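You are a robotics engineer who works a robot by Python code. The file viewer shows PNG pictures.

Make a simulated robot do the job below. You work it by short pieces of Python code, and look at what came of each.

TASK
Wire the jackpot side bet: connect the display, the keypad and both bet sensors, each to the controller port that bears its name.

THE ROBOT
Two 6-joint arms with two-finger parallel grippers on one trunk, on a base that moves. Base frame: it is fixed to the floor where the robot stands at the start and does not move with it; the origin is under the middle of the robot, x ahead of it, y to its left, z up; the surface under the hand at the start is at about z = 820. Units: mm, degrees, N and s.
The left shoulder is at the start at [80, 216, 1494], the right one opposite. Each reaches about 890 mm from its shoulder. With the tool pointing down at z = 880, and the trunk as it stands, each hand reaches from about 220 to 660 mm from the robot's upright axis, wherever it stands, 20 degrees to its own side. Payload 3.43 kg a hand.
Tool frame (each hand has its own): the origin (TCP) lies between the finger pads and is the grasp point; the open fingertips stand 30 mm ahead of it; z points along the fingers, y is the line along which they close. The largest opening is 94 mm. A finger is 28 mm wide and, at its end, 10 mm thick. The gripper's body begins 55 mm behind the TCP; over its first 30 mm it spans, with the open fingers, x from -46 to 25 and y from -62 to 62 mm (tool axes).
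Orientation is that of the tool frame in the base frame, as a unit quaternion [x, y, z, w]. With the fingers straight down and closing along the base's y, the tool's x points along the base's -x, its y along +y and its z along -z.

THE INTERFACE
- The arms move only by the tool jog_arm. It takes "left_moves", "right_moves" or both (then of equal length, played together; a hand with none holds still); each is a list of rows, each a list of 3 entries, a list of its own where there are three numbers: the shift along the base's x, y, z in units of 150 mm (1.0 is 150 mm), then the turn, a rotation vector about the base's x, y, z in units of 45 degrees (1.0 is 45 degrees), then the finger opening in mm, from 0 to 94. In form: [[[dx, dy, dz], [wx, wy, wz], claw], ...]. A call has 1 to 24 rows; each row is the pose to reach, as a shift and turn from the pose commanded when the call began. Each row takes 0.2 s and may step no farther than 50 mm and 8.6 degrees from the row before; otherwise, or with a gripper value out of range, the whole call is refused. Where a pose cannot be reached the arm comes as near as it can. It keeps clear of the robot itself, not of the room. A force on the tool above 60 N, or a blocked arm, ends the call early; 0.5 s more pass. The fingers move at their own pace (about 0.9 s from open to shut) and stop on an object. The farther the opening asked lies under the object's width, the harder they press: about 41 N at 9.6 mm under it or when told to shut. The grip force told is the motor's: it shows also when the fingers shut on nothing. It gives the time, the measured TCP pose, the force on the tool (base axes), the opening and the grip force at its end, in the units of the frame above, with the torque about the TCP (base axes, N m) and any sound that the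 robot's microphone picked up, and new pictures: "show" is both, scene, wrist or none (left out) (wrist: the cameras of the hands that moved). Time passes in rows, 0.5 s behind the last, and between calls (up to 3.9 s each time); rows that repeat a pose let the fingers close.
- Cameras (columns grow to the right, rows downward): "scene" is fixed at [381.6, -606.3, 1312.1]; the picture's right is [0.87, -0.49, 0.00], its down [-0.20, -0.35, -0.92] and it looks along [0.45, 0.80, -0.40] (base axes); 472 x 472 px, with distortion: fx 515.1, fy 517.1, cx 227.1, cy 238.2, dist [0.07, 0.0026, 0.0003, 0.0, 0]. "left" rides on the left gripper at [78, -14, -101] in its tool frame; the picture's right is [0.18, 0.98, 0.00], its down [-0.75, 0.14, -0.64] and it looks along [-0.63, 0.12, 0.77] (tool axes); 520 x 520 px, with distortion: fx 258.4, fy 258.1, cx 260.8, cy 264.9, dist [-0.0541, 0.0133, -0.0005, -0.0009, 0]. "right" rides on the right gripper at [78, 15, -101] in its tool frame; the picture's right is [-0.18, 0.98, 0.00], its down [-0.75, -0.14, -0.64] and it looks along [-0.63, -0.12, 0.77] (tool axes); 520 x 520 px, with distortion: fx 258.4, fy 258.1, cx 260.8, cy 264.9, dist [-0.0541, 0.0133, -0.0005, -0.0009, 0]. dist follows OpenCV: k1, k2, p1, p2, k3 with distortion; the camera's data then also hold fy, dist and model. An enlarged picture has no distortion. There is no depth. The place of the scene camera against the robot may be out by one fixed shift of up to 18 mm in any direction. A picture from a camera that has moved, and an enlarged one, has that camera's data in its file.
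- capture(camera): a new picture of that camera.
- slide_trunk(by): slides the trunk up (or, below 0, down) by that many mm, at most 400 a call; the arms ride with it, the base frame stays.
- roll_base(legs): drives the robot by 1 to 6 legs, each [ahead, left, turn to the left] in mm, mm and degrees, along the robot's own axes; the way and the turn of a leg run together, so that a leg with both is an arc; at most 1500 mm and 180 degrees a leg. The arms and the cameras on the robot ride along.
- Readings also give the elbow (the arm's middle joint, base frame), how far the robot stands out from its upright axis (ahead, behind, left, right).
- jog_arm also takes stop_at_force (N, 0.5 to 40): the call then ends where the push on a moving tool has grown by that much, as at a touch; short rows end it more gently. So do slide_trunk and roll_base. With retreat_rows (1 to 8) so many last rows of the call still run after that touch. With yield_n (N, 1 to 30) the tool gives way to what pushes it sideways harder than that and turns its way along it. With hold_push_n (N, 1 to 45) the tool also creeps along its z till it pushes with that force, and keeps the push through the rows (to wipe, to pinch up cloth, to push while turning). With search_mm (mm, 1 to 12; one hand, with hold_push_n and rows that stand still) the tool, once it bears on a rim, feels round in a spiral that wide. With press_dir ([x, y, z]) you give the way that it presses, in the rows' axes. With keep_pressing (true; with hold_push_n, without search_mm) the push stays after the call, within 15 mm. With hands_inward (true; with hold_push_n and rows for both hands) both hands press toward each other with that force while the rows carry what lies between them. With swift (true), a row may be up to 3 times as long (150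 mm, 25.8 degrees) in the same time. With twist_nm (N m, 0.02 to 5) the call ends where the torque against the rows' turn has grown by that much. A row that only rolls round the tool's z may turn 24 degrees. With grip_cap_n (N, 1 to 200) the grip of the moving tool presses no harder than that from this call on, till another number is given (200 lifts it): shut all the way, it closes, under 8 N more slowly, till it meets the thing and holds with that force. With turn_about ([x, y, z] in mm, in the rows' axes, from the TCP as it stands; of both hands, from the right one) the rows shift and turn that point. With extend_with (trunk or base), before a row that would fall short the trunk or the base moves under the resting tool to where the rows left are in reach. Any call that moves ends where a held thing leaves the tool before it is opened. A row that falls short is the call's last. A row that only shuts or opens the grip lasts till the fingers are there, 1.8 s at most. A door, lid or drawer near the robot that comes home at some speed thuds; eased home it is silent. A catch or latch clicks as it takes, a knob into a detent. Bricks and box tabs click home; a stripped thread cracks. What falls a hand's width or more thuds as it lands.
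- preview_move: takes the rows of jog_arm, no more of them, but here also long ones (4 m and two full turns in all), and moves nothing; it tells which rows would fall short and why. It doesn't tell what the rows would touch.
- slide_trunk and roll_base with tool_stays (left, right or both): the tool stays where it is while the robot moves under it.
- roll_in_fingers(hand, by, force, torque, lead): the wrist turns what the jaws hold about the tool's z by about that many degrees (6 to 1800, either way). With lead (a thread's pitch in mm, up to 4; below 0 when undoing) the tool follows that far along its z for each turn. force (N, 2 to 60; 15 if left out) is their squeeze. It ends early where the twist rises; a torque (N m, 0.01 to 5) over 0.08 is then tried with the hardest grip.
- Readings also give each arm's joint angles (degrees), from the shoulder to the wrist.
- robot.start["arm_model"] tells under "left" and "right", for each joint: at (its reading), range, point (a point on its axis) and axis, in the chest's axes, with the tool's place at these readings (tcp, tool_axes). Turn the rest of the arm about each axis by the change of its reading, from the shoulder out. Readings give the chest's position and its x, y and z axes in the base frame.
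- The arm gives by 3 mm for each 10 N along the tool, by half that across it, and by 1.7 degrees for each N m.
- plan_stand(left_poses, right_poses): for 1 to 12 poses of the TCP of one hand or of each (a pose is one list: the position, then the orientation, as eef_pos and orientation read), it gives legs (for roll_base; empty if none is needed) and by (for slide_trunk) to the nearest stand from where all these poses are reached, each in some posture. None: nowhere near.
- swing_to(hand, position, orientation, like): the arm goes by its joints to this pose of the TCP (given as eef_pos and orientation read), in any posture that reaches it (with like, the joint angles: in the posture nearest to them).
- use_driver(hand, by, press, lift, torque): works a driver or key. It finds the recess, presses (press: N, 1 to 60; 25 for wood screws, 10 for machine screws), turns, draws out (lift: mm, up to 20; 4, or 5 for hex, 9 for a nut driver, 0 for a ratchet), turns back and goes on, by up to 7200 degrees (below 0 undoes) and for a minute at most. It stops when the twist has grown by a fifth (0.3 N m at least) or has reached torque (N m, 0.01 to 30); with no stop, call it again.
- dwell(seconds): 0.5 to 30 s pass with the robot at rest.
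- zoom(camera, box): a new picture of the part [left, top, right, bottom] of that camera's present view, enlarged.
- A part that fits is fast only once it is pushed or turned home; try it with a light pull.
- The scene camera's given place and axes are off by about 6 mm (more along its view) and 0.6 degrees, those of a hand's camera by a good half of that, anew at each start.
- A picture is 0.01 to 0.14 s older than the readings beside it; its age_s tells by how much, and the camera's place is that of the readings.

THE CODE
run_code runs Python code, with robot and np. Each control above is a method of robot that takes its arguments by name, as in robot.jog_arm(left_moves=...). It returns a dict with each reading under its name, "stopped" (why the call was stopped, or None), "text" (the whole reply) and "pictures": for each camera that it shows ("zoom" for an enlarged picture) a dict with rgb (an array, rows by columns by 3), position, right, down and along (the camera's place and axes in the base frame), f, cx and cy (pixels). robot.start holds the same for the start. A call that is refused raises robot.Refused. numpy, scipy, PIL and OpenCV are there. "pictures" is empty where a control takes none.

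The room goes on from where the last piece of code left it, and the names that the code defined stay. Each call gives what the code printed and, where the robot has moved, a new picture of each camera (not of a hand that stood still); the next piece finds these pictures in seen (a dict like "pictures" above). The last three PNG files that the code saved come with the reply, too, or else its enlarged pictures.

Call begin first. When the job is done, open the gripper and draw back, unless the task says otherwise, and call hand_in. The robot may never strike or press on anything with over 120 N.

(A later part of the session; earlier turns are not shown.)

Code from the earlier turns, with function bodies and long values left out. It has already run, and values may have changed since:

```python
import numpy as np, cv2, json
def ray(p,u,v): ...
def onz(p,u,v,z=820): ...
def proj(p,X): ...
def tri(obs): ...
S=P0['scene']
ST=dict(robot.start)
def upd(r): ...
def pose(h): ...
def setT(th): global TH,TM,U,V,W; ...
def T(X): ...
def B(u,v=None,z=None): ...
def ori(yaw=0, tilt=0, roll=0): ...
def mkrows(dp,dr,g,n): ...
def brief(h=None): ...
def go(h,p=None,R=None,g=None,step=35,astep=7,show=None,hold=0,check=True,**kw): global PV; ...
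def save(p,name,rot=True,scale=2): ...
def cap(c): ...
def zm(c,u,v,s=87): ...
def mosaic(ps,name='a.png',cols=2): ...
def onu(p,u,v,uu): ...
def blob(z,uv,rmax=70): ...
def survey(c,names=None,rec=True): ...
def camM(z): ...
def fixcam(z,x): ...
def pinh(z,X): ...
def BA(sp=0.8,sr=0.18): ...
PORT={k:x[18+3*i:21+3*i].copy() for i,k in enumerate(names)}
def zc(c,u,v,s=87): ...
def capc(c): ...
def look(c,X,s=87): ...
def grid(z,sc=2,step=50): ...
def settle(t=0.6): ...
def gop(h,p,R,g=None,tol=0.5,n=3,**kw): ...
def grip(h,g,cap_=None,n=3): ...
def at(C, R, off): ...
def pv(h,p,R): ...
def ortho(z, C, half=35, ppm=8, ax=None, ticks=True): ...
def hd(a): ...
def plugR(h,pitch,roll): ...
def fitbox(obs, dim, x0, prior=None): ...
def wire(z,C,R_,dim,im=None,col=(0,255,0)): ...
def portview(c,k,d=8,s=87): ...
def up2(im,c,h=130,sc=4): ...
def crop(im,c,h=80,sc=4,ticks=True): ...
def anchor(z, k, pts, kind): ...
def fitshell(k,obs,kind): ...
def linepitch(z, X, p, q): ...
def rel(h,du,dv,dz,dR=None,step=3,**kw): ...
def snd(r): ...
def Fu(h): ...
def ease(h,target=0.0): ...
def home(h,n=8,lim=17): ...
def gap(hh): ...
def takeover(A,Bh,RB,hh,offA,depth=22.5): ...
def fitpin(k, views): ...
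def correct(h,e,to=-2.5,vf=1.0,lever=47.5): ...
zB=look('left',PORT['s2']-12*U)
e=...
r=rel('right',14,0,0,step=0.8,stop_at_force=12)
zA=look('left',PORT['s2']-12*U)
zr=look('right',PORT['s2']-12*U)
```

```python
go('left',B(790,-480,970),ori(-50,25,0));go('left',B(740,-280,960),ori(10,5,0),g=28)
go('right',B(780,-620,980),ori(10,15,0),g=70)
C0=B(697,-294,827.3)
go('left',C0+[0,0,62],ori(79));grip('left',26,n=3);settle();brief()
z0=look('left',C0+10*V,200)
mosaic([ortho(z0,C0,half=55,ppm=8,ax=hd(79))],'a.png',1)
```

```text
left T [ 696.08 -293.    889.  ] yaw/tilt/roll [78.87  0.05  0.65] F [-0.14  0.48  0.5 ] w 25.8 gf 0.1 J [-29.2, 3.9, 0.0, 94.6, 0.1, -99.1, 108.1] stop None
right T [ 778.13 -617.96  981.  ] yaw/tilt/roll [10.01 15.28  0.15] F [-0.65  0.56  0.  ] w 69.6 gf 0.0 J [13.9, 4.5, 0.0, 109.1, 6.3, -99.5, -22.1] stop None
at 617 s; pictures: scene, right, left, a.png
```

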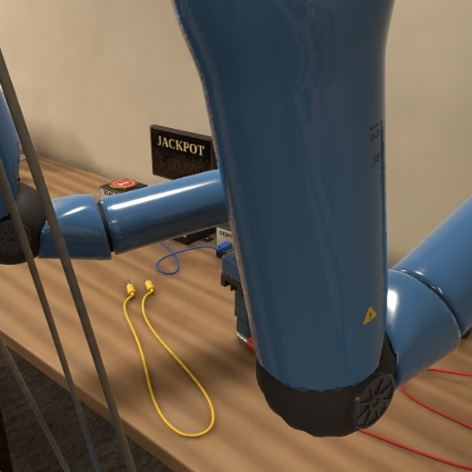

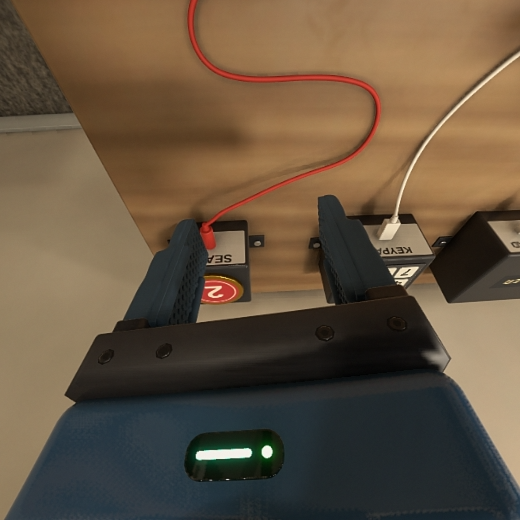

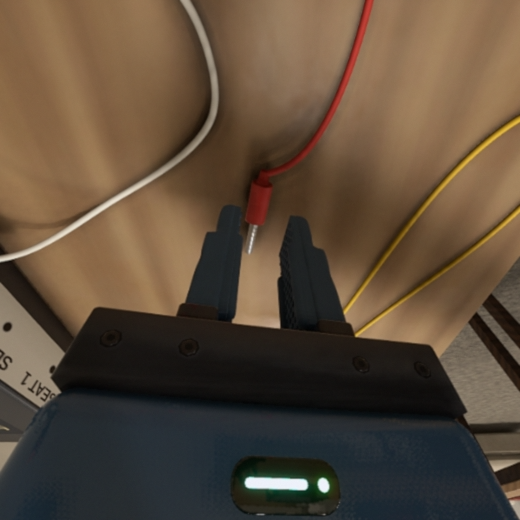

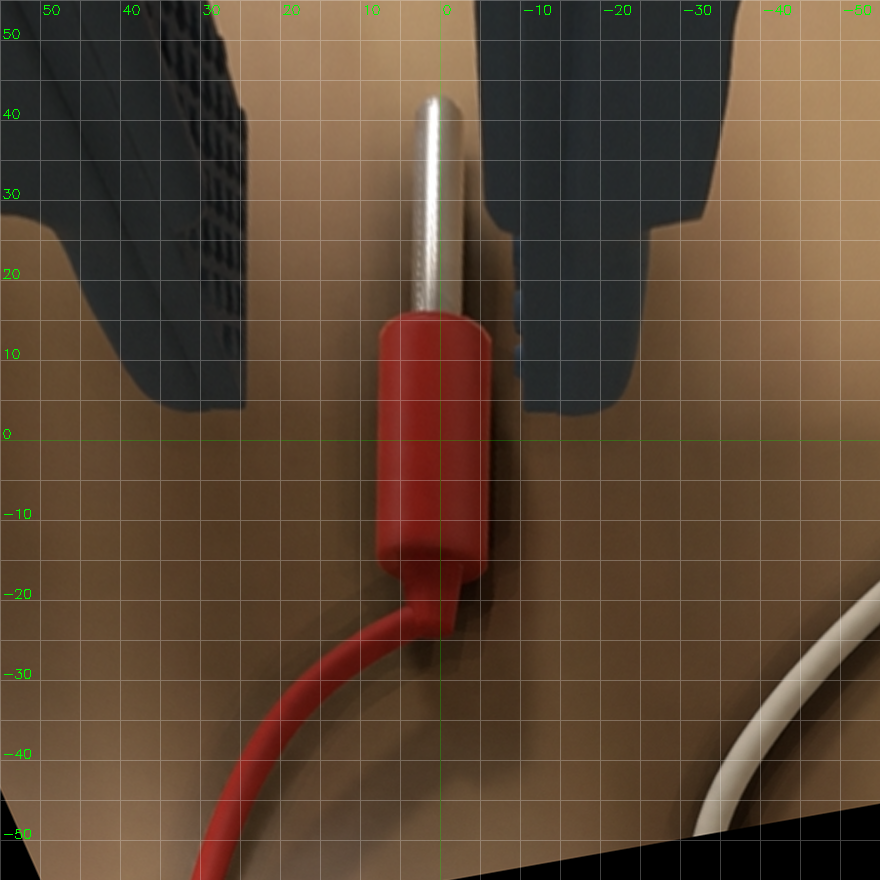

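```python
a,l=hd(79);Cb=C0-1.2*a+0.7*l;h=78.3;Rg=ori(h)
gop('left',Cb-6*a+[0,0,45],Rg,n=0);settle()
r=go('left',Cb-6*a+[0,0,24.9],Rg,step=3,stop_at_force=4);settle();brief('left')
grip('left',0,200,n=7);brief('left')
p,R_=pose('left');ofs=R_.inv().apply(Cb-p);print('body centre in tool',ofs)
go('left',p+[0,0,70],step=15)
R0=ori(0);OFF=np.array([ofs[0]-41.5,0,ofs[2]])
k='cs2';pc=T(PORT[k])
go('left',B(790,pc[1],925),R0,step=20)
go('left',at(PORT[k]-25*U,R0,OFF),R0,step=15);settle()
gop('left',at(PORT[k]-6*U,R0,OFF),R0,n=0,step=6);settle()
go('right',B(790,pc[1]-200,990),ori(60,15,0))
def viewB(o,k,sg):
    pc=T(PORT[k]);go(o,B(845,pc[1]+sg*165,990),ori(-sg*76,10,0));settle();return look(o,PORT[k]-12*U)
def viewA(o,k,sg):
    pc=T(PORT[k]);go(o,B(812,pc[1]+sg*135,915),ori(-sg*70,35,0));settle();return look(o,PORT[k]-12*U)
zB=viewB('right',k,-1);zA=viewA('right',k,-1);brief()
mosaic([crop(zA,(260,260),h=106,sc=3),crop(zB,(260,260),h=106,sc=3)],'a.png')
```

```text
left T [ 694.99 -300.28  854.6 ] yaw/tilt/roll [78.37  0.15 -0.17] F [-0.52  0.62  0.7 ] w 25.8 gf 0.1 J [-30.5, 4.2, 0.0, 87.5, -0.3, -91.7, 108.9] stop None
left T [ 695.76 -300.78  852.7 ] yaw/tilt/roll [78.37  0.15 -0.17] F [-0.62  0.34  0.  ] w 12.4 gf 40.9 J [-30.5, 4.3, 0.0, 87.4, -0.3, -91.6, 108.9] stop None
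body centre in tool [-5.61  0.92 25.41]
left T [ 852.72 -206.8   888.1 ] yaw/tilt/roll [ 0.21 -0.15 -0.21] F [-0.11  0.57  0.1 ] w 12.4 gf 40.9 J [-11.4, 23.9, 0.0, 66.6, 0.2, -90.6, 11.5] stop None
right T [ 812.5 -342.9  913.7] yaw/tilt/roll [69.52 34.9  -0.28] F [ 0.45  0.36 -0.2 ] w 69.6 gf 0.2 J [-12.2, 9.4, 0.0, 85.5, 29.7, -76.2, -59.8] stop None
at 637 s; pictures: scene, right, left, a.png
```

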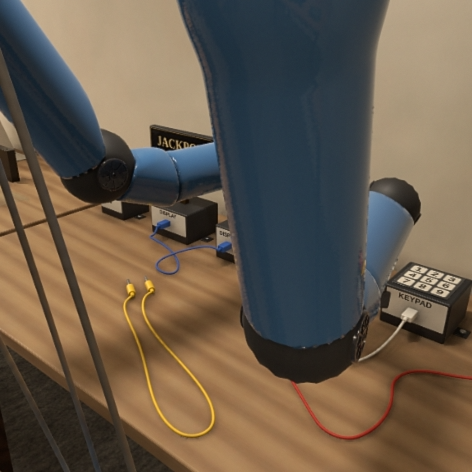

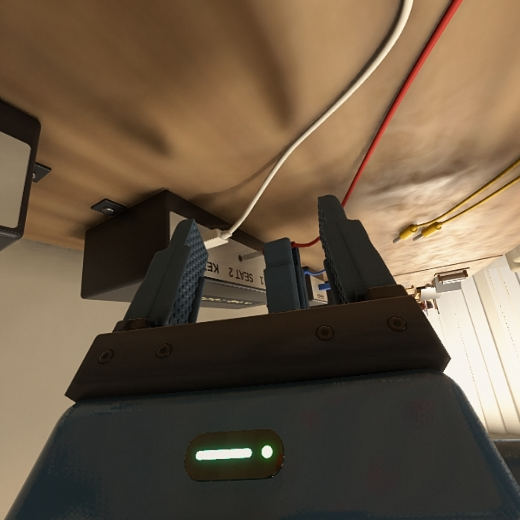

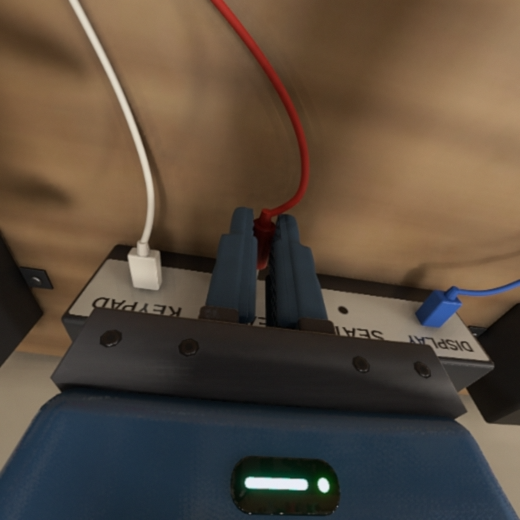

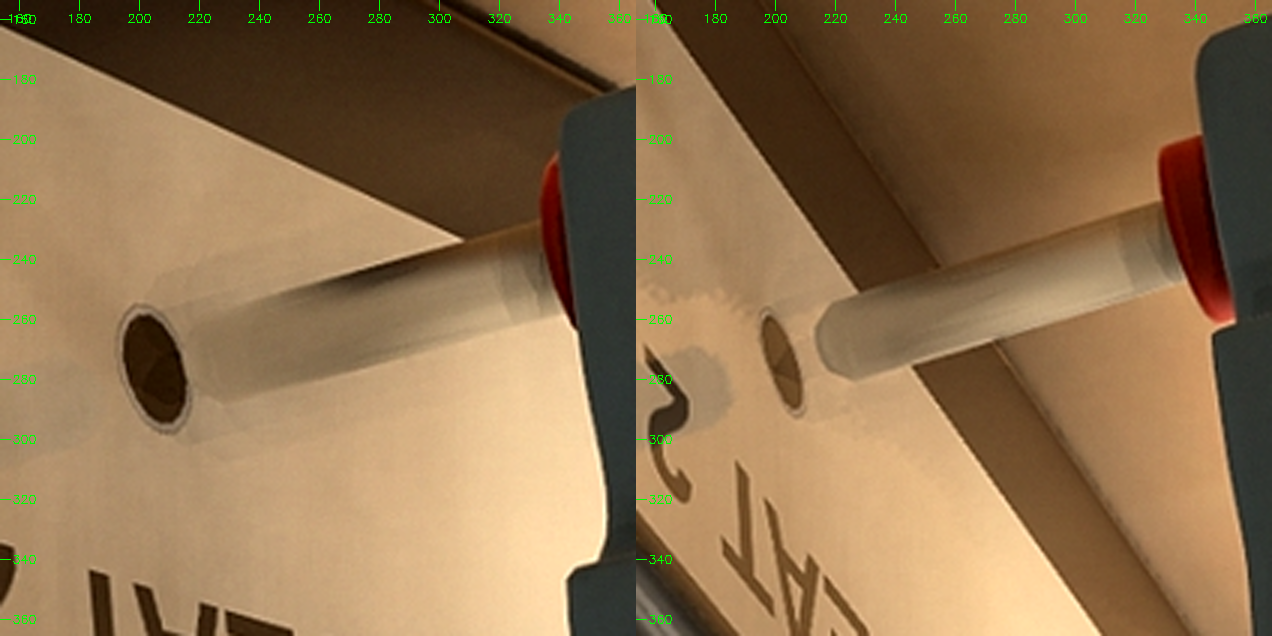

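```python
e=fitpin(k,[(zA,(205,276.5),[(330,244),(240,267.5)],(218,273)),(zB,(202.3,274.3),[(325,235.5),(235,263.3)],(215,269.5))])
if abs(e[4])<1: e[4]=0
correct('left',e,-2,1.0,49)
zA=look('right',PORT[k]-12*U)
mosaic([crop(zA,(260,260),h=106,sc=3)],'a.png',1)
```

```text
cam shift [-0.21  0.17  0.11] res [0. 0.]
cam shift [-1.37  0.34 -0.25] res [ 0.03 -0.01]
tip rel port, yaw, pitch [-3.63 -1.02  0.5   0.65 -0.88] res [-0.19  0.16 -0.14  0.25 -0.21  0.14  0.32]
left T [ 854.69 -205.5   889.1 ] yaw/tilt/roll [ 0.21 -0.15 -0.21] F [ 0.06 -0.13 -0.8 ] w 12.4 gf 41.3 J [-11.2, 24.2, 0.0, 66.1, 0.2, -90.3, 11.3] stop None
at 638 s; pictures: scene, a.png
```

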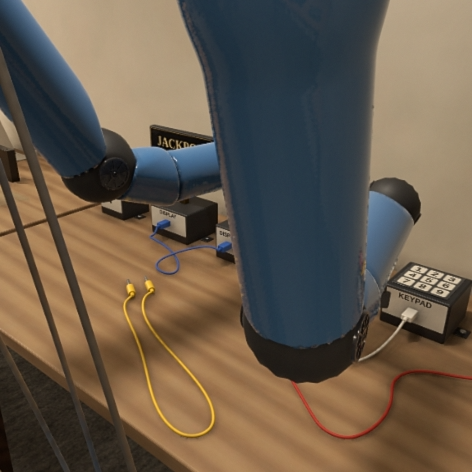

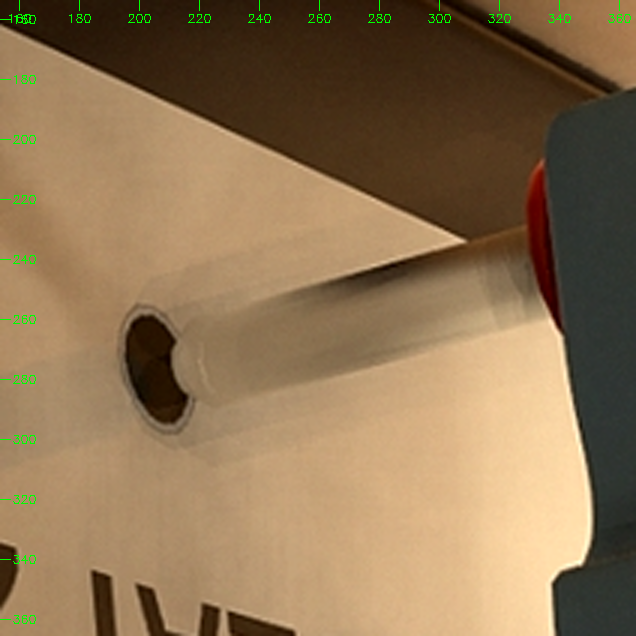

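```python
r=rel('left',9,0,0,step=0.5,stop_at_force=12);snd(r);brief('left')
z0=look('right',PORT[k]-12*U)
if not r['stopped'] and Fu('left')>-6:
    r=rel('left',14,0,0,step=0.8,stop_at_force=12);snd(r);brief('left')
    home('left',n=10)
z1=look('right',PORT[k]-12*U)
mosaic([z0,z1],'a.png',2)
```

```text
left T [ 863.41 -204.99  886.7 ] yaw/tilt/roll [0.21 0.02 0.11] F [-0.27  0.42 -1.8 ] w 12.4 gf 41.3 J [-11.2, 25.8, 0.0, 63.6, -0.1, -89.3, 11.4] stop None
left T [ 874.55 -206.87  888.8 ] yaw/tilt/roll [ 0.09 -0.32  0.17] F [-5.66  1.13 -1.3 ] w 12.4 gf 40.7 J [-10.9, 28.7, 0.0, 58.8, -0.1, -87.8, 11.0] stop None
left T [ 877.14 -205.91  888.4 ] yaw/tilt/roll [ 0.21 -0.68  0.12] F [-7.7  0.5 -2.3] w 12.4 gf 40.9 J [-10.9, 29.1, 0.0, 58.1, 0.0, -87.9, 11.0] stop None
left T [ 877.79 -206.47  887.8 ] yaw/tilt/roll [ 0.32 -0.66  0.24] F [-11.59   1.52   0.6 ] w 12.4 gf 41.5 J [-10.9, 29.6, 0.0, 57.3, -0.1, -87.5, 11.0] stop None
left T [ 883.17 -205.48  888.3 ] yaw/tilt/roll [ 0.09 -0.52  0.33] F [-9.13  1.25 -1.3 ] w 12.4 gf 41.3 J [-10.8, 30.2, 0.0, 56.1, -0.1, -86.9, 10.9] stop None
left T [ 885.91 -205.85  888.3 ] yaw/tilt/roll [ 0.09 -0.52  0.33] F [-9.45  0.4  -0.8 ] w 12.4 gf 40.6 J [-10.7, 30.8, 0.0, 55.2, -0.1, -86.6, 10.9] stop None
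   >> ['heard: snap']
left T [ 886.47 -206.06  888.2 ] yaw/tilt/roll [ 0.09 -0.54  0.21] F [-8.96  0.86 -1.  ] w 12.4 gf 41.1 J [-10.7, 31.3, 0.0, 54.4, 0.0, -86.2, 10.7] stop None
left T [ 888.6  -206.64  887.3 ] yaw/tilt/roll [-0.02 -0.54  0.21] F [-11.44  -1.53   0.8 ] w 12.4 gf 40.6 J [-10.6, 31.6, 0.0, 53.7, 0.1, -86.0, 10.5] stop None
left T [ 888.76 -206.8   887.5 ] yaw/tilt/roll [ 0.09 -0.79  0.14] F [-16.63   1.46   0.1 ] w 12.4 gf 40.9 J [-10.6, 32.3, 0.0, 52.5, 0.0, -85.7, 10.7] stop None
left T [ 888.89 -206.74  887.6 ] yaw/tilt/roll [-0.02 -1.02  0.18] F [-22.38   0.6    1.3 ] w 12.4 gf 40.1 J [-10.5, 32.6, 0.0, 51.9, 0.1, -85.7, 10.6] stop None
at 662 s; pictures: scene, left, a.png
```

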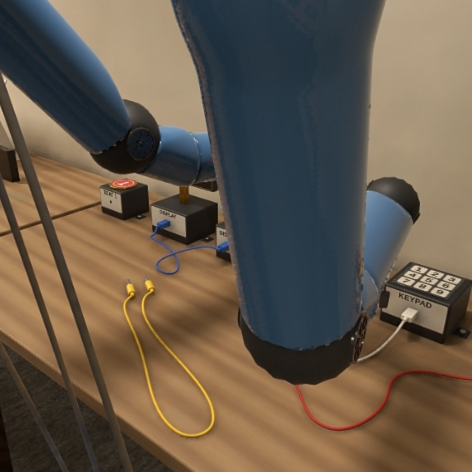

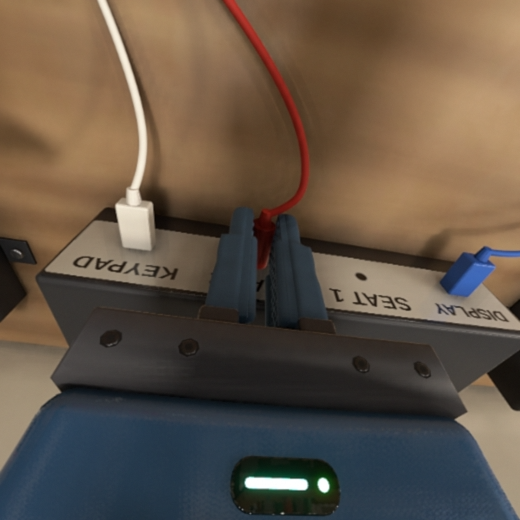

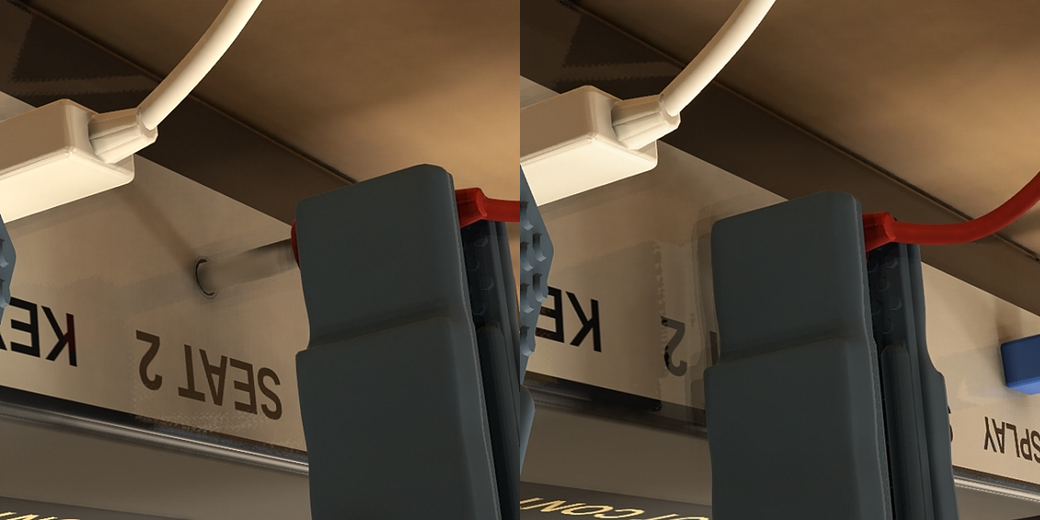

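```python
ease('left',3.0)
grip('left',26,n=4)
rel('left',-2,0,0);rel('left',-2,0,30,step=8);rel('left',-20,0,45,step=15)
z0=look('right',PORT[k]-12*U)
go('left',B(740,-110,990),ori(0,15,0),g=60)
go('right',B(790,-400,980),ori(55,25,0));go('right',B(740,-540,990),ori(0,15,0))
r=upd(robot.roll_base(legs=[[-25,0,0],[0,390,0]]));settle();print(r['stopped'],T(ST['chest position']));brief()
C0=B(715,10,827.3)
go('left',B(712,15,900),ori(47));grip('left',40,n=3);settle()
z1=look('left',C0+10*V,260)
mosaic([z0],'b.png',1);mosaic([ortho(z1,C0,half=70,ppm=6.5,ax=hd(47))],'a.png',1)
```

```text
left T [ 888.76 -206.8   887.4 ] yaw/tilt/roll [-0.02 -0.94 -0.06] F [-16.4   -0.23   1.  ] w 12.4 gf 41.4 J [-10.6, 32.2, 0.0, 52.8, 0.0, -85.9, 10.6] stop None
left T [ 888.76 -206.8   887.3 ] yaw/tilt/roll [ 0.09 -0.56  0.1 ] F [-12.83   1.34   0.4 ] w 12.4 gf 40.6 J [-10.6, 31.8, 0.0, 53.4, 0.0, -85.9, 10.7] stop None
left T [ 888.63 -206.86  887.2 ] yaw/tilt/roll [ 0.21 -0.43  0.19] F [-7.89  2.6  -0.7 ] w 12.4 gf 41.0 J [-10.7, 31.4, 0.0, 54.1, -0.1, -86.0, 10.8] stop None
left T [ 888.54 -206.82  887.1 ] yaw/tilt/roll [ 0.21 -0.45  0.08] F [-2.06  0.76 -4.  ] w 12.4 gf 41.0 J [-10.7, 31.0, 0.0, 55.0, -0.1, -86.2, 10.9] stop None
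left T [ 888.54 -206.82  887.  ] yaw/tilt/roll [ 0.21 -0.11  0.02] F [ 0.94  1.68 -4.8 ] w 12.4 gf 40.6 J [-10.7, 30.8, 0.0, 55.4, -0.1, -86.3, 10.9] stop None
left T [ 888.5  -206.92  887.  ] yaw/tilt/roll [ 0.21 -0.11  0.02] F [ 2.45  2.29 -5.4 ] w 12.4 gf 40.8 J [-10.7, 30.7, 0.0, 55.5, -0.1, -86.3, 10.9] stop None
None [ 259.95   58.23 1444.5 ]
left T [713.41 270.91 988.7 ] yaw/tilt/roll [-0.   15.13 -0.26] F [ 1.22 -0.45  0.6 ] w 59.5 gf 0.0 J [-0.4, -2.7, 0.0, 118.8, 0.1, -101.0, 0.4] stop None
right T [ 715.91 -158.11  993.2 ] yaw/tilt/roll [ 0.24 15.02 -0.27] F [0.01 0.32 0.5 ] w 69.6 gf 0.1 J [0.2, -2.3, 0.0, 119.1, 0.0, -101.8, -0.4] stop None
at 689 s; pictures: scene, right, left, b.png, a.png
```

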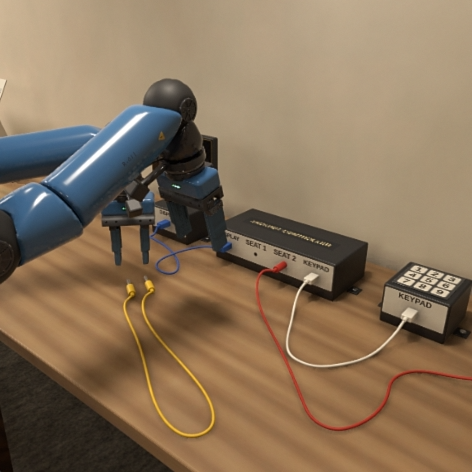

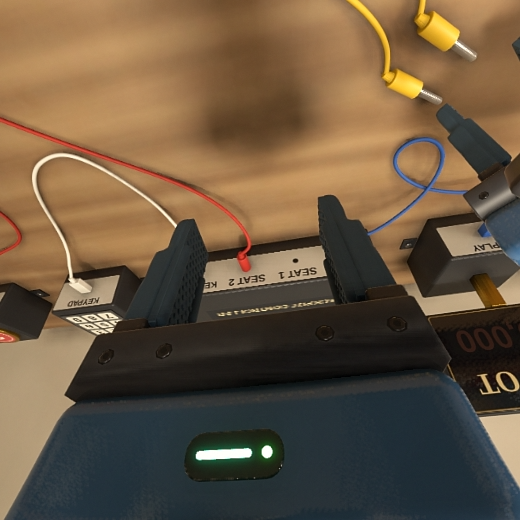

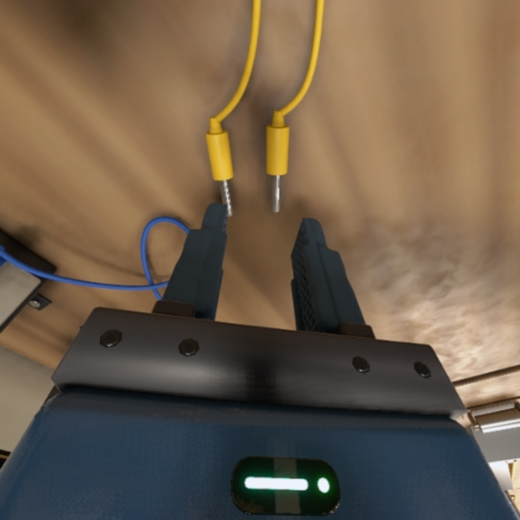

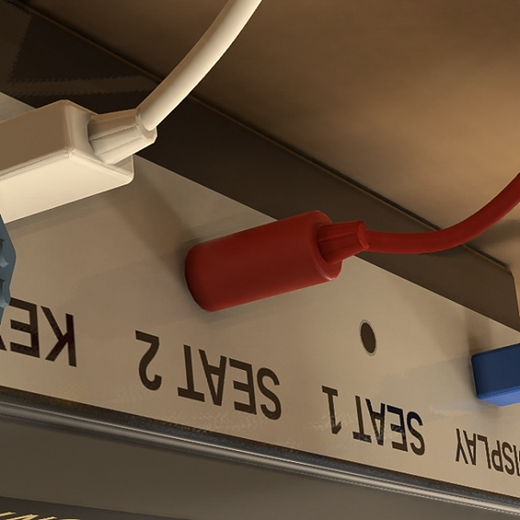

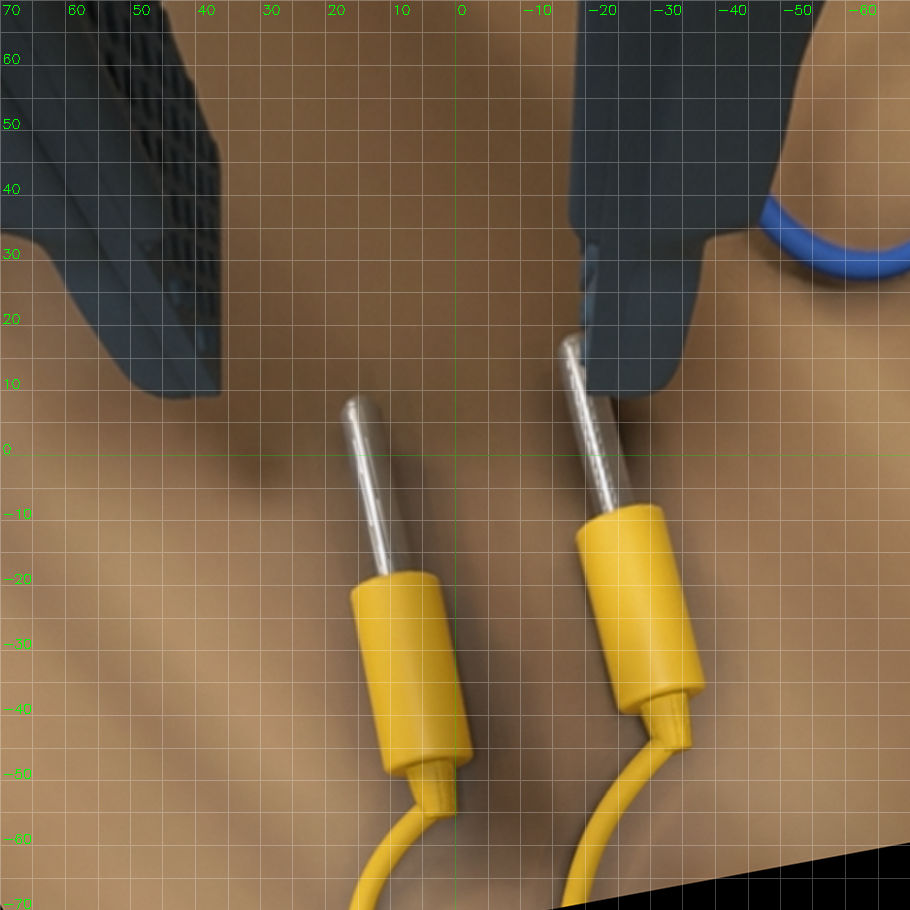

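```python
go('right',B(730,-270,990),ori(0,15,0))
a,l=hd(47);Cb=C0-33.7*a+6.7*l;CY2=C0-23.5*a-28.5*l;h=57.8;Rg=ori(h);a=hd(h)[0]
grip('left',24,n=4)
gop('left',Cb-6.5*a+[0,0,45],Rg,n=0);settle()
z0=look('left',Cb,150)
r=go('left',Cb-6.5*a+[0,0,24.7],Rg,step=3,stop_at_force=4);settle();brief('left')
z1=look('left',Cb,150)
mosaic([z0,z1],'a.png')
```

```text
left T [681.9 -16.3 852.7] yaw/tilt/roll [57.68 -0.22 -0.27] F [1.13 0.75 0.8 ] w 23.3 gf 0.0 J [-40.2, 15.2, 0.0, 73.1, 0.3, -88.0, 97.7] stop None
at 696 s; pictures: scene, right, left, a.png
```

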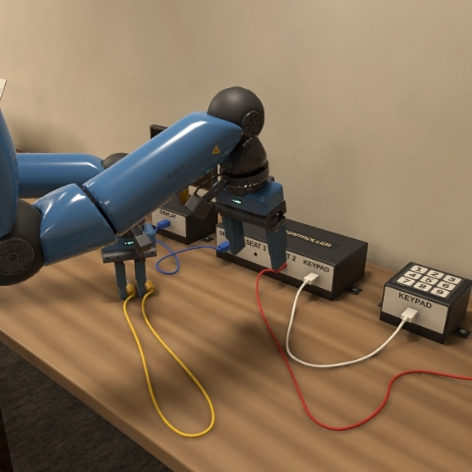

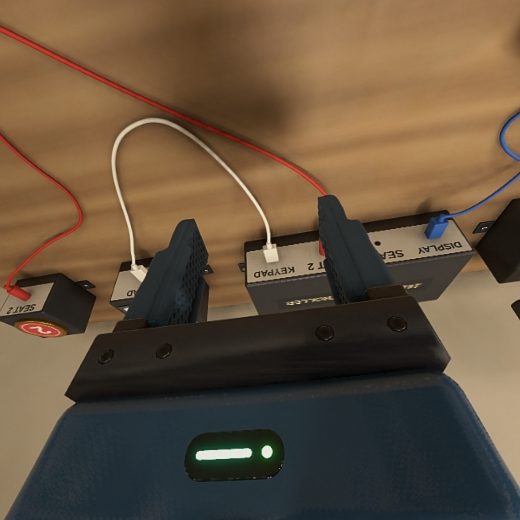

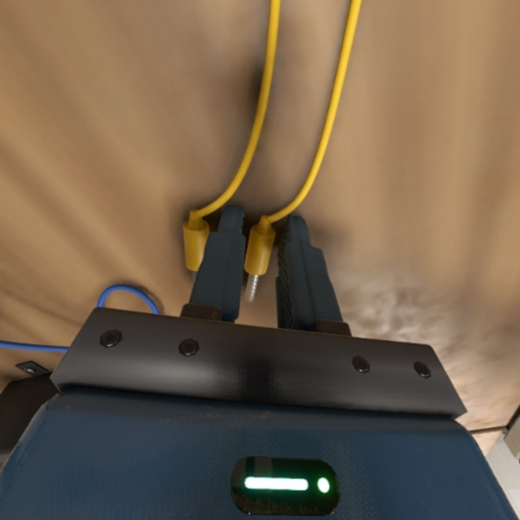

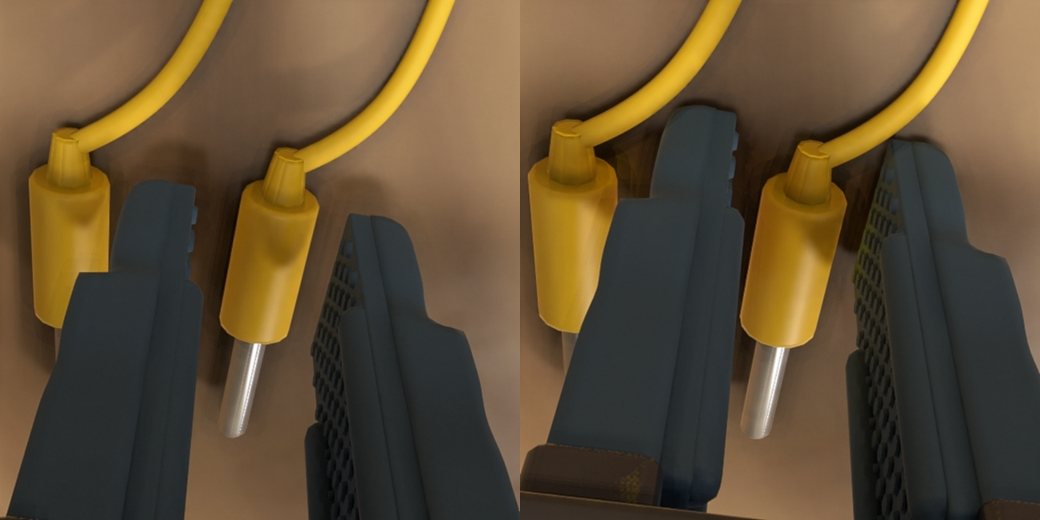

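```python
grip('left',0,200,n=7);brief('left')
p,R_=pose('left');ofs=R_.inv().apply(Cb-p);print('body centre in tool',ofs)
go('left',p+[0,0,60],step=15)
R0=ori(0);OFF=np.array([ofs[0]-43,0,ofs[2]])
k='s1';pc=T(PORT[k])
go('left',B(700,170,930),ori(40),step=20)
go('left',B(790,pc[1],920),R0,step=20);brief('left')
go('left',at(PORT[k]-25*U,R0,OFF),R0,step=15);settle()
gop('left',at(PORT[k]-6*U,R0,OFF),R0,n=0,step=6);settle()
go('right',B(780,pc[1]-260,1000),ori(55,18,0))
pcv=pc[1]
go('right',B(825,pcv-165,990),ori(72,15,0));settle();zB=look('right',PORT[k]-12*U)
zA=viewA('right',k,-1);brief()
mosaic([crop(zA,(260,260),h=106,sc=3),crop(zB,(260,260),h=106,sc=3)],'a.png')
```

```text
left T [682.   -16.33 852.9 ] yaw/tilt/roll [57.77  0.07  0.09] F [0.35 0.94 0.  ] w 12.2 gf 40.8 J [-40.3, 15.4, 0.0, 72.8, -0.1, -88.3, 97.9] stop None
body centre in tool [-7.99 -1.04 25.61]
left T [791.42 325.01 922.  ] yaw/tilt/roll [-0.49 -0.05  0.36] F [ 0.39  0.18 -0.3 ] w 12.2 gf 41.1 J [6.5, 16.3, 0.0, 83.9, -0.3, -100.2, -7.2] stop None
left T [849.5  328.68 887.3 ] yaw/tilt/roll [ 0.09 -0.02 -0.11] F [-0.51 -0.24  0.1 ] w 12.1 gf 41.2 J [6.2, 27.1, 0.0, 61.4, 0.1, -88.5, -6.3] stop None
right T [813.4  190.74 914.4 ] yaw/tilt/roll [69.98 35.05  0.08] F [-0.56  0.21  0.4 ] w 69.6 gf 0.0 J [-28.8, 23.3, 0.0, 65.4, 25.0, -63.3, -47.4] stop None
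at 715 s; pictures: scene, right, left, a.png
```

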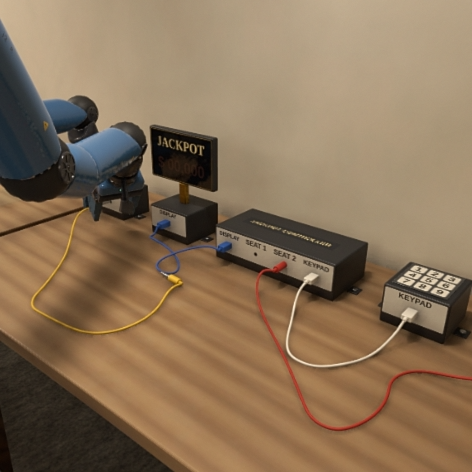

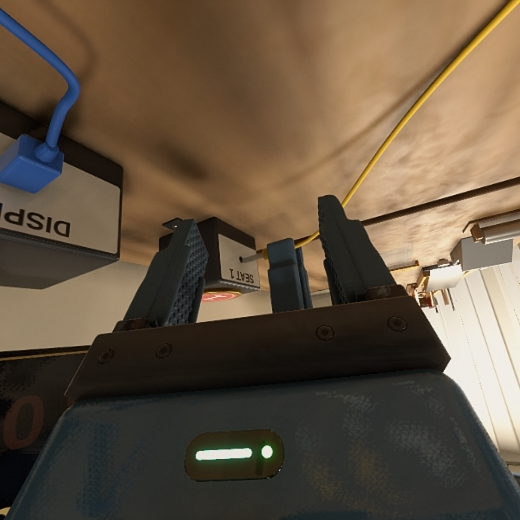

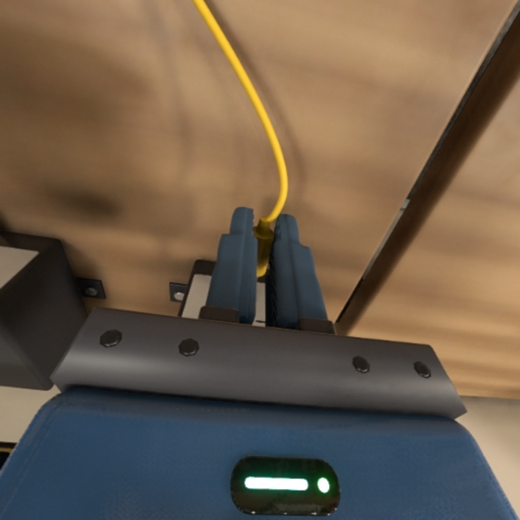

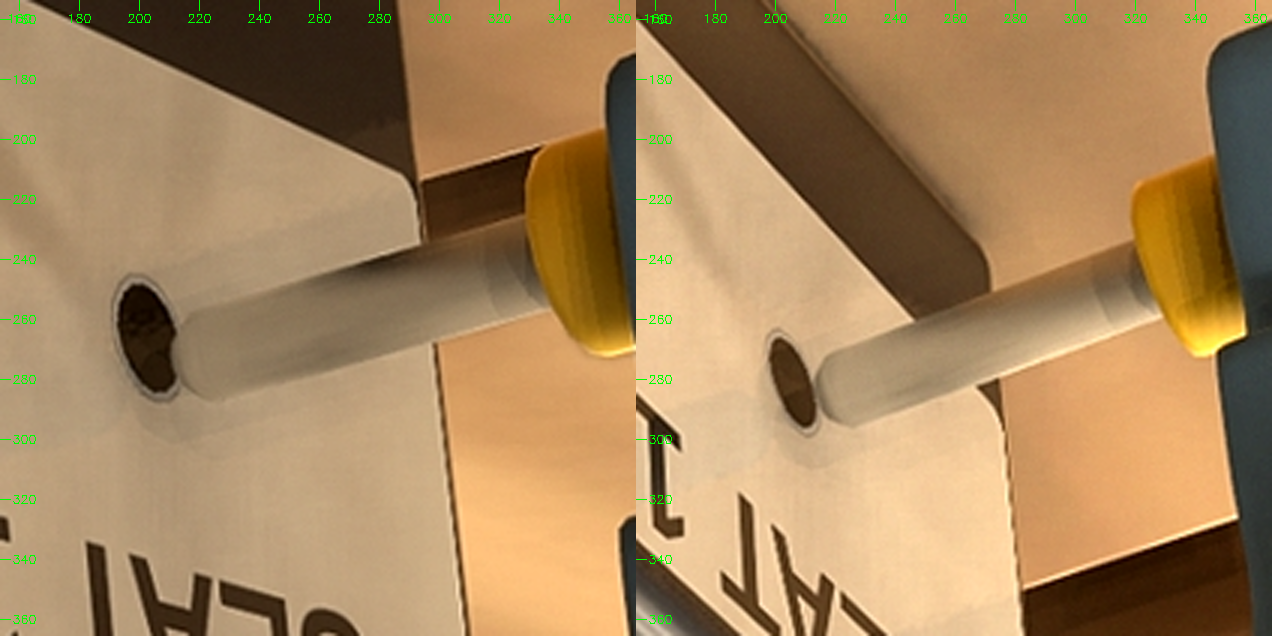

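```python
e=fitpin(k,[(zA,(202.7,266.3),[(325,243.3),(235,267.3)],(212.5,273)),(zB,(205.7,281),[(315,249.3),(235,278)],(216,285))])
if abs(e[4])<1: e[4]=0
correct('left',e,-2,1.0,51)
zA=look('right',PORT[k]-12*U)
mosaic([crop(zA,(260,260),h=106,sc=3)],'a.png',1)
```

```text
cam shift [-0.71  0.83  1.13] res [0.02 0.02]
cam shift [-1.62 -0.17 -1.24] res [ 0.03 -0.03]
tip rel port, yaw, pitch [-2.32 -0.02  2.01  0.24 -0.24] res [-0.09  0.15  0.35  0.13 -0.22 -0.38  0.12]
left T [850.72 328.23 885.4 ] yaw/tilt/roll [ 0.09 -0.02 -0.11] F [-0.48 -0.14 -0.4 ] w 12.1 gf 40.7 J [6.2, 27.3, 0.0, 60.6, 0.1, -87.9, -6.2] stop None
at 716 s; pictures: scene, a.png
```

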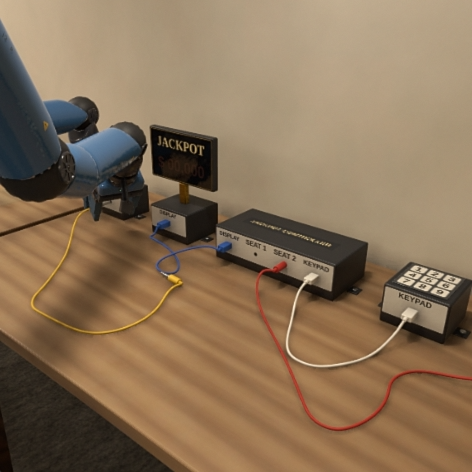

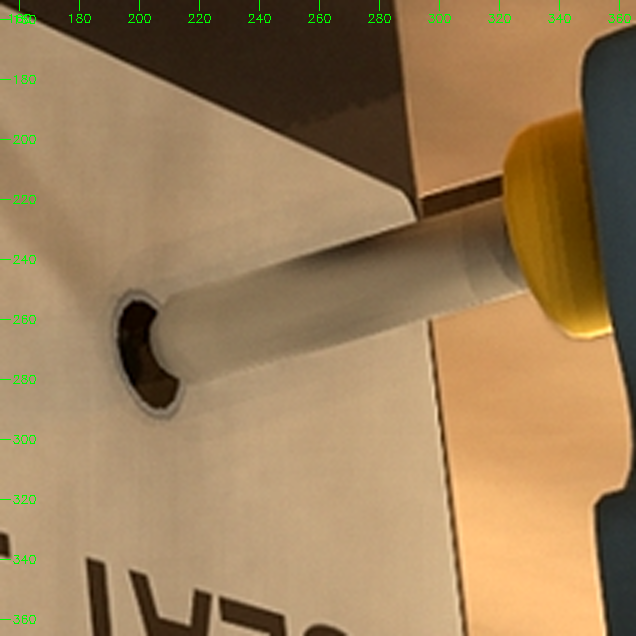

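```python
rel('left',0,0,0.55)
r=rel('left',9,0,0,step=0.5,stop_at_force=12);snd(r);brief('left')
z0=look('right',PORT[k]-12*U)
if not r['stopped'] and Fu('left')>-6:
    r=rel('left',14,0,0,step=0.8,stop_at_force=12);snd(r);brief('left')
    home('left',n=10)
z1=look('right',PORT[k]-12*U)
mosaic([z0,z1],'a.png',2)
```

```text
left T [859.79 329.68 886.4 ] yaw/tilt/roll [ 0.09 -0.13 -0.09] F [ 0.9   0.41 -1.1 ] w 12.1 gf 41.0 J [6.1, 29.2, 0.0, 57.6, 0.1, -87.0, -6.2] stop None
left T [871.11 328.58 885.6 ] yaw/tilt/roll [ 0.21 -0.6  -0.12] F [-6.36  1.82 -0.7 ] w 12.1 gf 41.3 J [6.0, 32.3, 0.0, 52.3, 0.1, -85.1, -6.0] stop None
left T [872.14 329.05 887.1 ] yaw/tilt/roll [ 0.21 -0.72 -0.1 ] F [-8.18  0.36 -0.5 ] w 12.1 gf 41.0 J [5.9, 32.7, 0.0, 51.6, 0.1, -85.0, -5.9] stop None
left T [872.92 328.87 886.8 ] yaw/tilt/roll [ 0.21 -0.72 -0.1 ] F [-10.65   1.49   0.4 ] w 12.1 gf 40.6 J [5.9, 33.1, 0.0, 50.9, 0.0, -84.8, -5.9] stop None
left T [877.11 330.09 886.  ] yaw/tilt/roll [ 0.21 -0.49 -0.14] F [-8.59  0.41  1.6 ] w 12.1 gf 41.2 J [5.9, 33.8, 0.0, 49.6, 0.1, -83.9, -5.9] stop None
left T [879.02 329.49 886.6 ] yaw/tilt/roll [ 0.21 -0.6  -0.12] F [-8.44  1.1  -1.4 ] w 12.1 gf 40.8 J [5.8, 34.6, 0.0, 48.2, 0.0, -83.6, -5.8] stop None
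left T [881.84 328.77 886.1 ] yaw/tilt/roll [ 0.09 -0.51 -0.26] F [-8.37  0.43  1.8 ] w 12.1 gf 41.3 J [5.9, 35.1, 0.0, 47.4, 0.1, -83.0, -6.0] stop None
   >> ['heard: snap']
left T [883.65 329.06 886.4 ] yaw/tilt/roll [ 0.21 -0.6  -0.12] F [-8.5   1.23 -0.2 ] w 12.1 gf 40.7 J [5.8, 35.6, 0.0, 46.5, 0.0, -82.8, -5.8] stop None
left T [883.78 329.12 886.6 ] yaw/tilt/roll [ 0.09 -0.72 -0.1 ] F [-15.62   1.3    2.5 ] w 12.1 gf 41.5 J [5.8, 36.2, 0.0, 45.2, 0.0, -82.4, -5.8] stop None
left T [883.88 329.08 886.7 ] yaw/tilt/roll [ 0.21 -1.08 -0.15] F [-20.58   2.6    2.4 ] w 12.1 gf 40.0 J [5.7, 36.8, 0.0, 44.2, 0.0, -82.3, -5.7] stop None
at 741 s; pictures: scene, left, a.png
```

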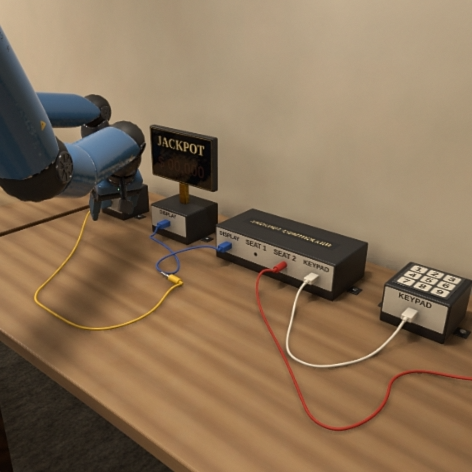

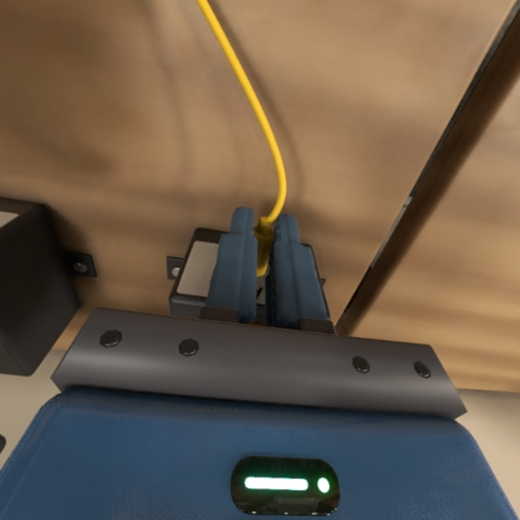

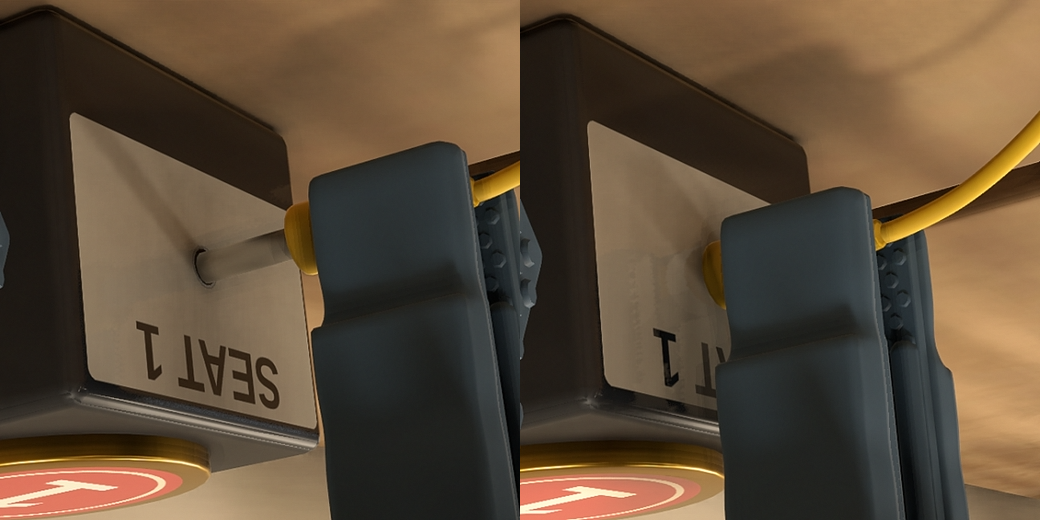

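```python
ease('left',3.0)
grip('left',26,n=4)
rel('left',0,0,30,step=8);rel('left',-20,0,45,step=15)
z0=look('right',PORT[k]-12*U)
go('left',B(740,320,990),ori(0,15,0),g=70)
go('right',B(790,120,970),ori(60,25,0))
C0=onz(S,174,280,827.3);print(T(C0))
go('right',C0+[0,0,80],ori(75),g=44);settle();brief()
z1=look('right',C0,260)
mosaic([z0],'b.png',1);mosaic([ortho(z1,C0,half=70,ppm=6.5,ax=hd(90))],'a.png',1)
```

```text
left T [883.78 329.12 886.6 ] yaw/tilt/roll [ 0.21 -0.96 -0.18] F [-14.21   0.78  -0.2 ] w 12.1 gf 40.9 J [5.8, 36.3, 0.0, 45.3, 0.0, -82.6, -5.8] stop None
left T [883.78 329.12 886.5 ] yaw/tilt/roll [ 0.09 -0.94 -0.06] F [-11.62   1.74   0.1 ] w 12.1 gf 40.9 J [5.8, 36.0, 0.0, 45.8, 0.0, -82.7, -5.8] stop None
left T [883.65 329.06 886.4 ] yaw/tilt/roll [ 0.21 -0.72 -0.1 ] F [-7.5   1.92 -0.2 ] w 12.1 gf 41.0 J [5.8, 35.5, 0.0, 46.7, 0.0, -82.9, -5.8] stop None
left T [883.5  329.22 886.2 ] yaw/tilt/roll [ 0.21 -0.4  -0.28] F [-0.3   0.64 -2.9 ] w 12.1 gf 41.3 J [5.9, 34.8, 0.0, 48.0, 0.1, -83.1, -6.0] stop None
left T [883.5  329.22 886.2 ] yaw/tilt/roll [ 0.21 -0.4  -0.28] F [-0.2  -0.25 -2.5 ] w 12.1 gf 41.2 J [5.9, 34.8, 0.0, 48.0, 0.1, -83.1, -6.0] stop None
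left T [883.41 329.25 886.1 ] yaw/tilt/roll [-0.02 -0.02 -0.11] F [ 3.03 -0.16 -2.4 ] w 12.1 gf 41.0 J [5.9, 34.5, 0.0, 48.6, 0.2, -83.2, -6.0] stop None
[764.29 -39.33 827.3 ]
left T [742.08 320.76 990.9 ] yaw/tilt/roll [ 0.01 15.04 -0.13] F [-0.09  0.03 -0.2 ] w 69.8 gf 0.1 J [7.6, 2.2, 0.0, 113.8, 2.1, -101.0, -7.1] stop None
right T [762.5  -37.37 907.1 ] yaw/tilt/roll [74.64  0.08  0.08] F [ 1.46  0.21 -0.2 ] w 43.6 gf 0.0 J [-15.9, 13.6, 0.0, 85.1, 0.0, -98.8, -58.8] stop None
at 759 s; pictures: scene, right, left, b.png, a.png
```

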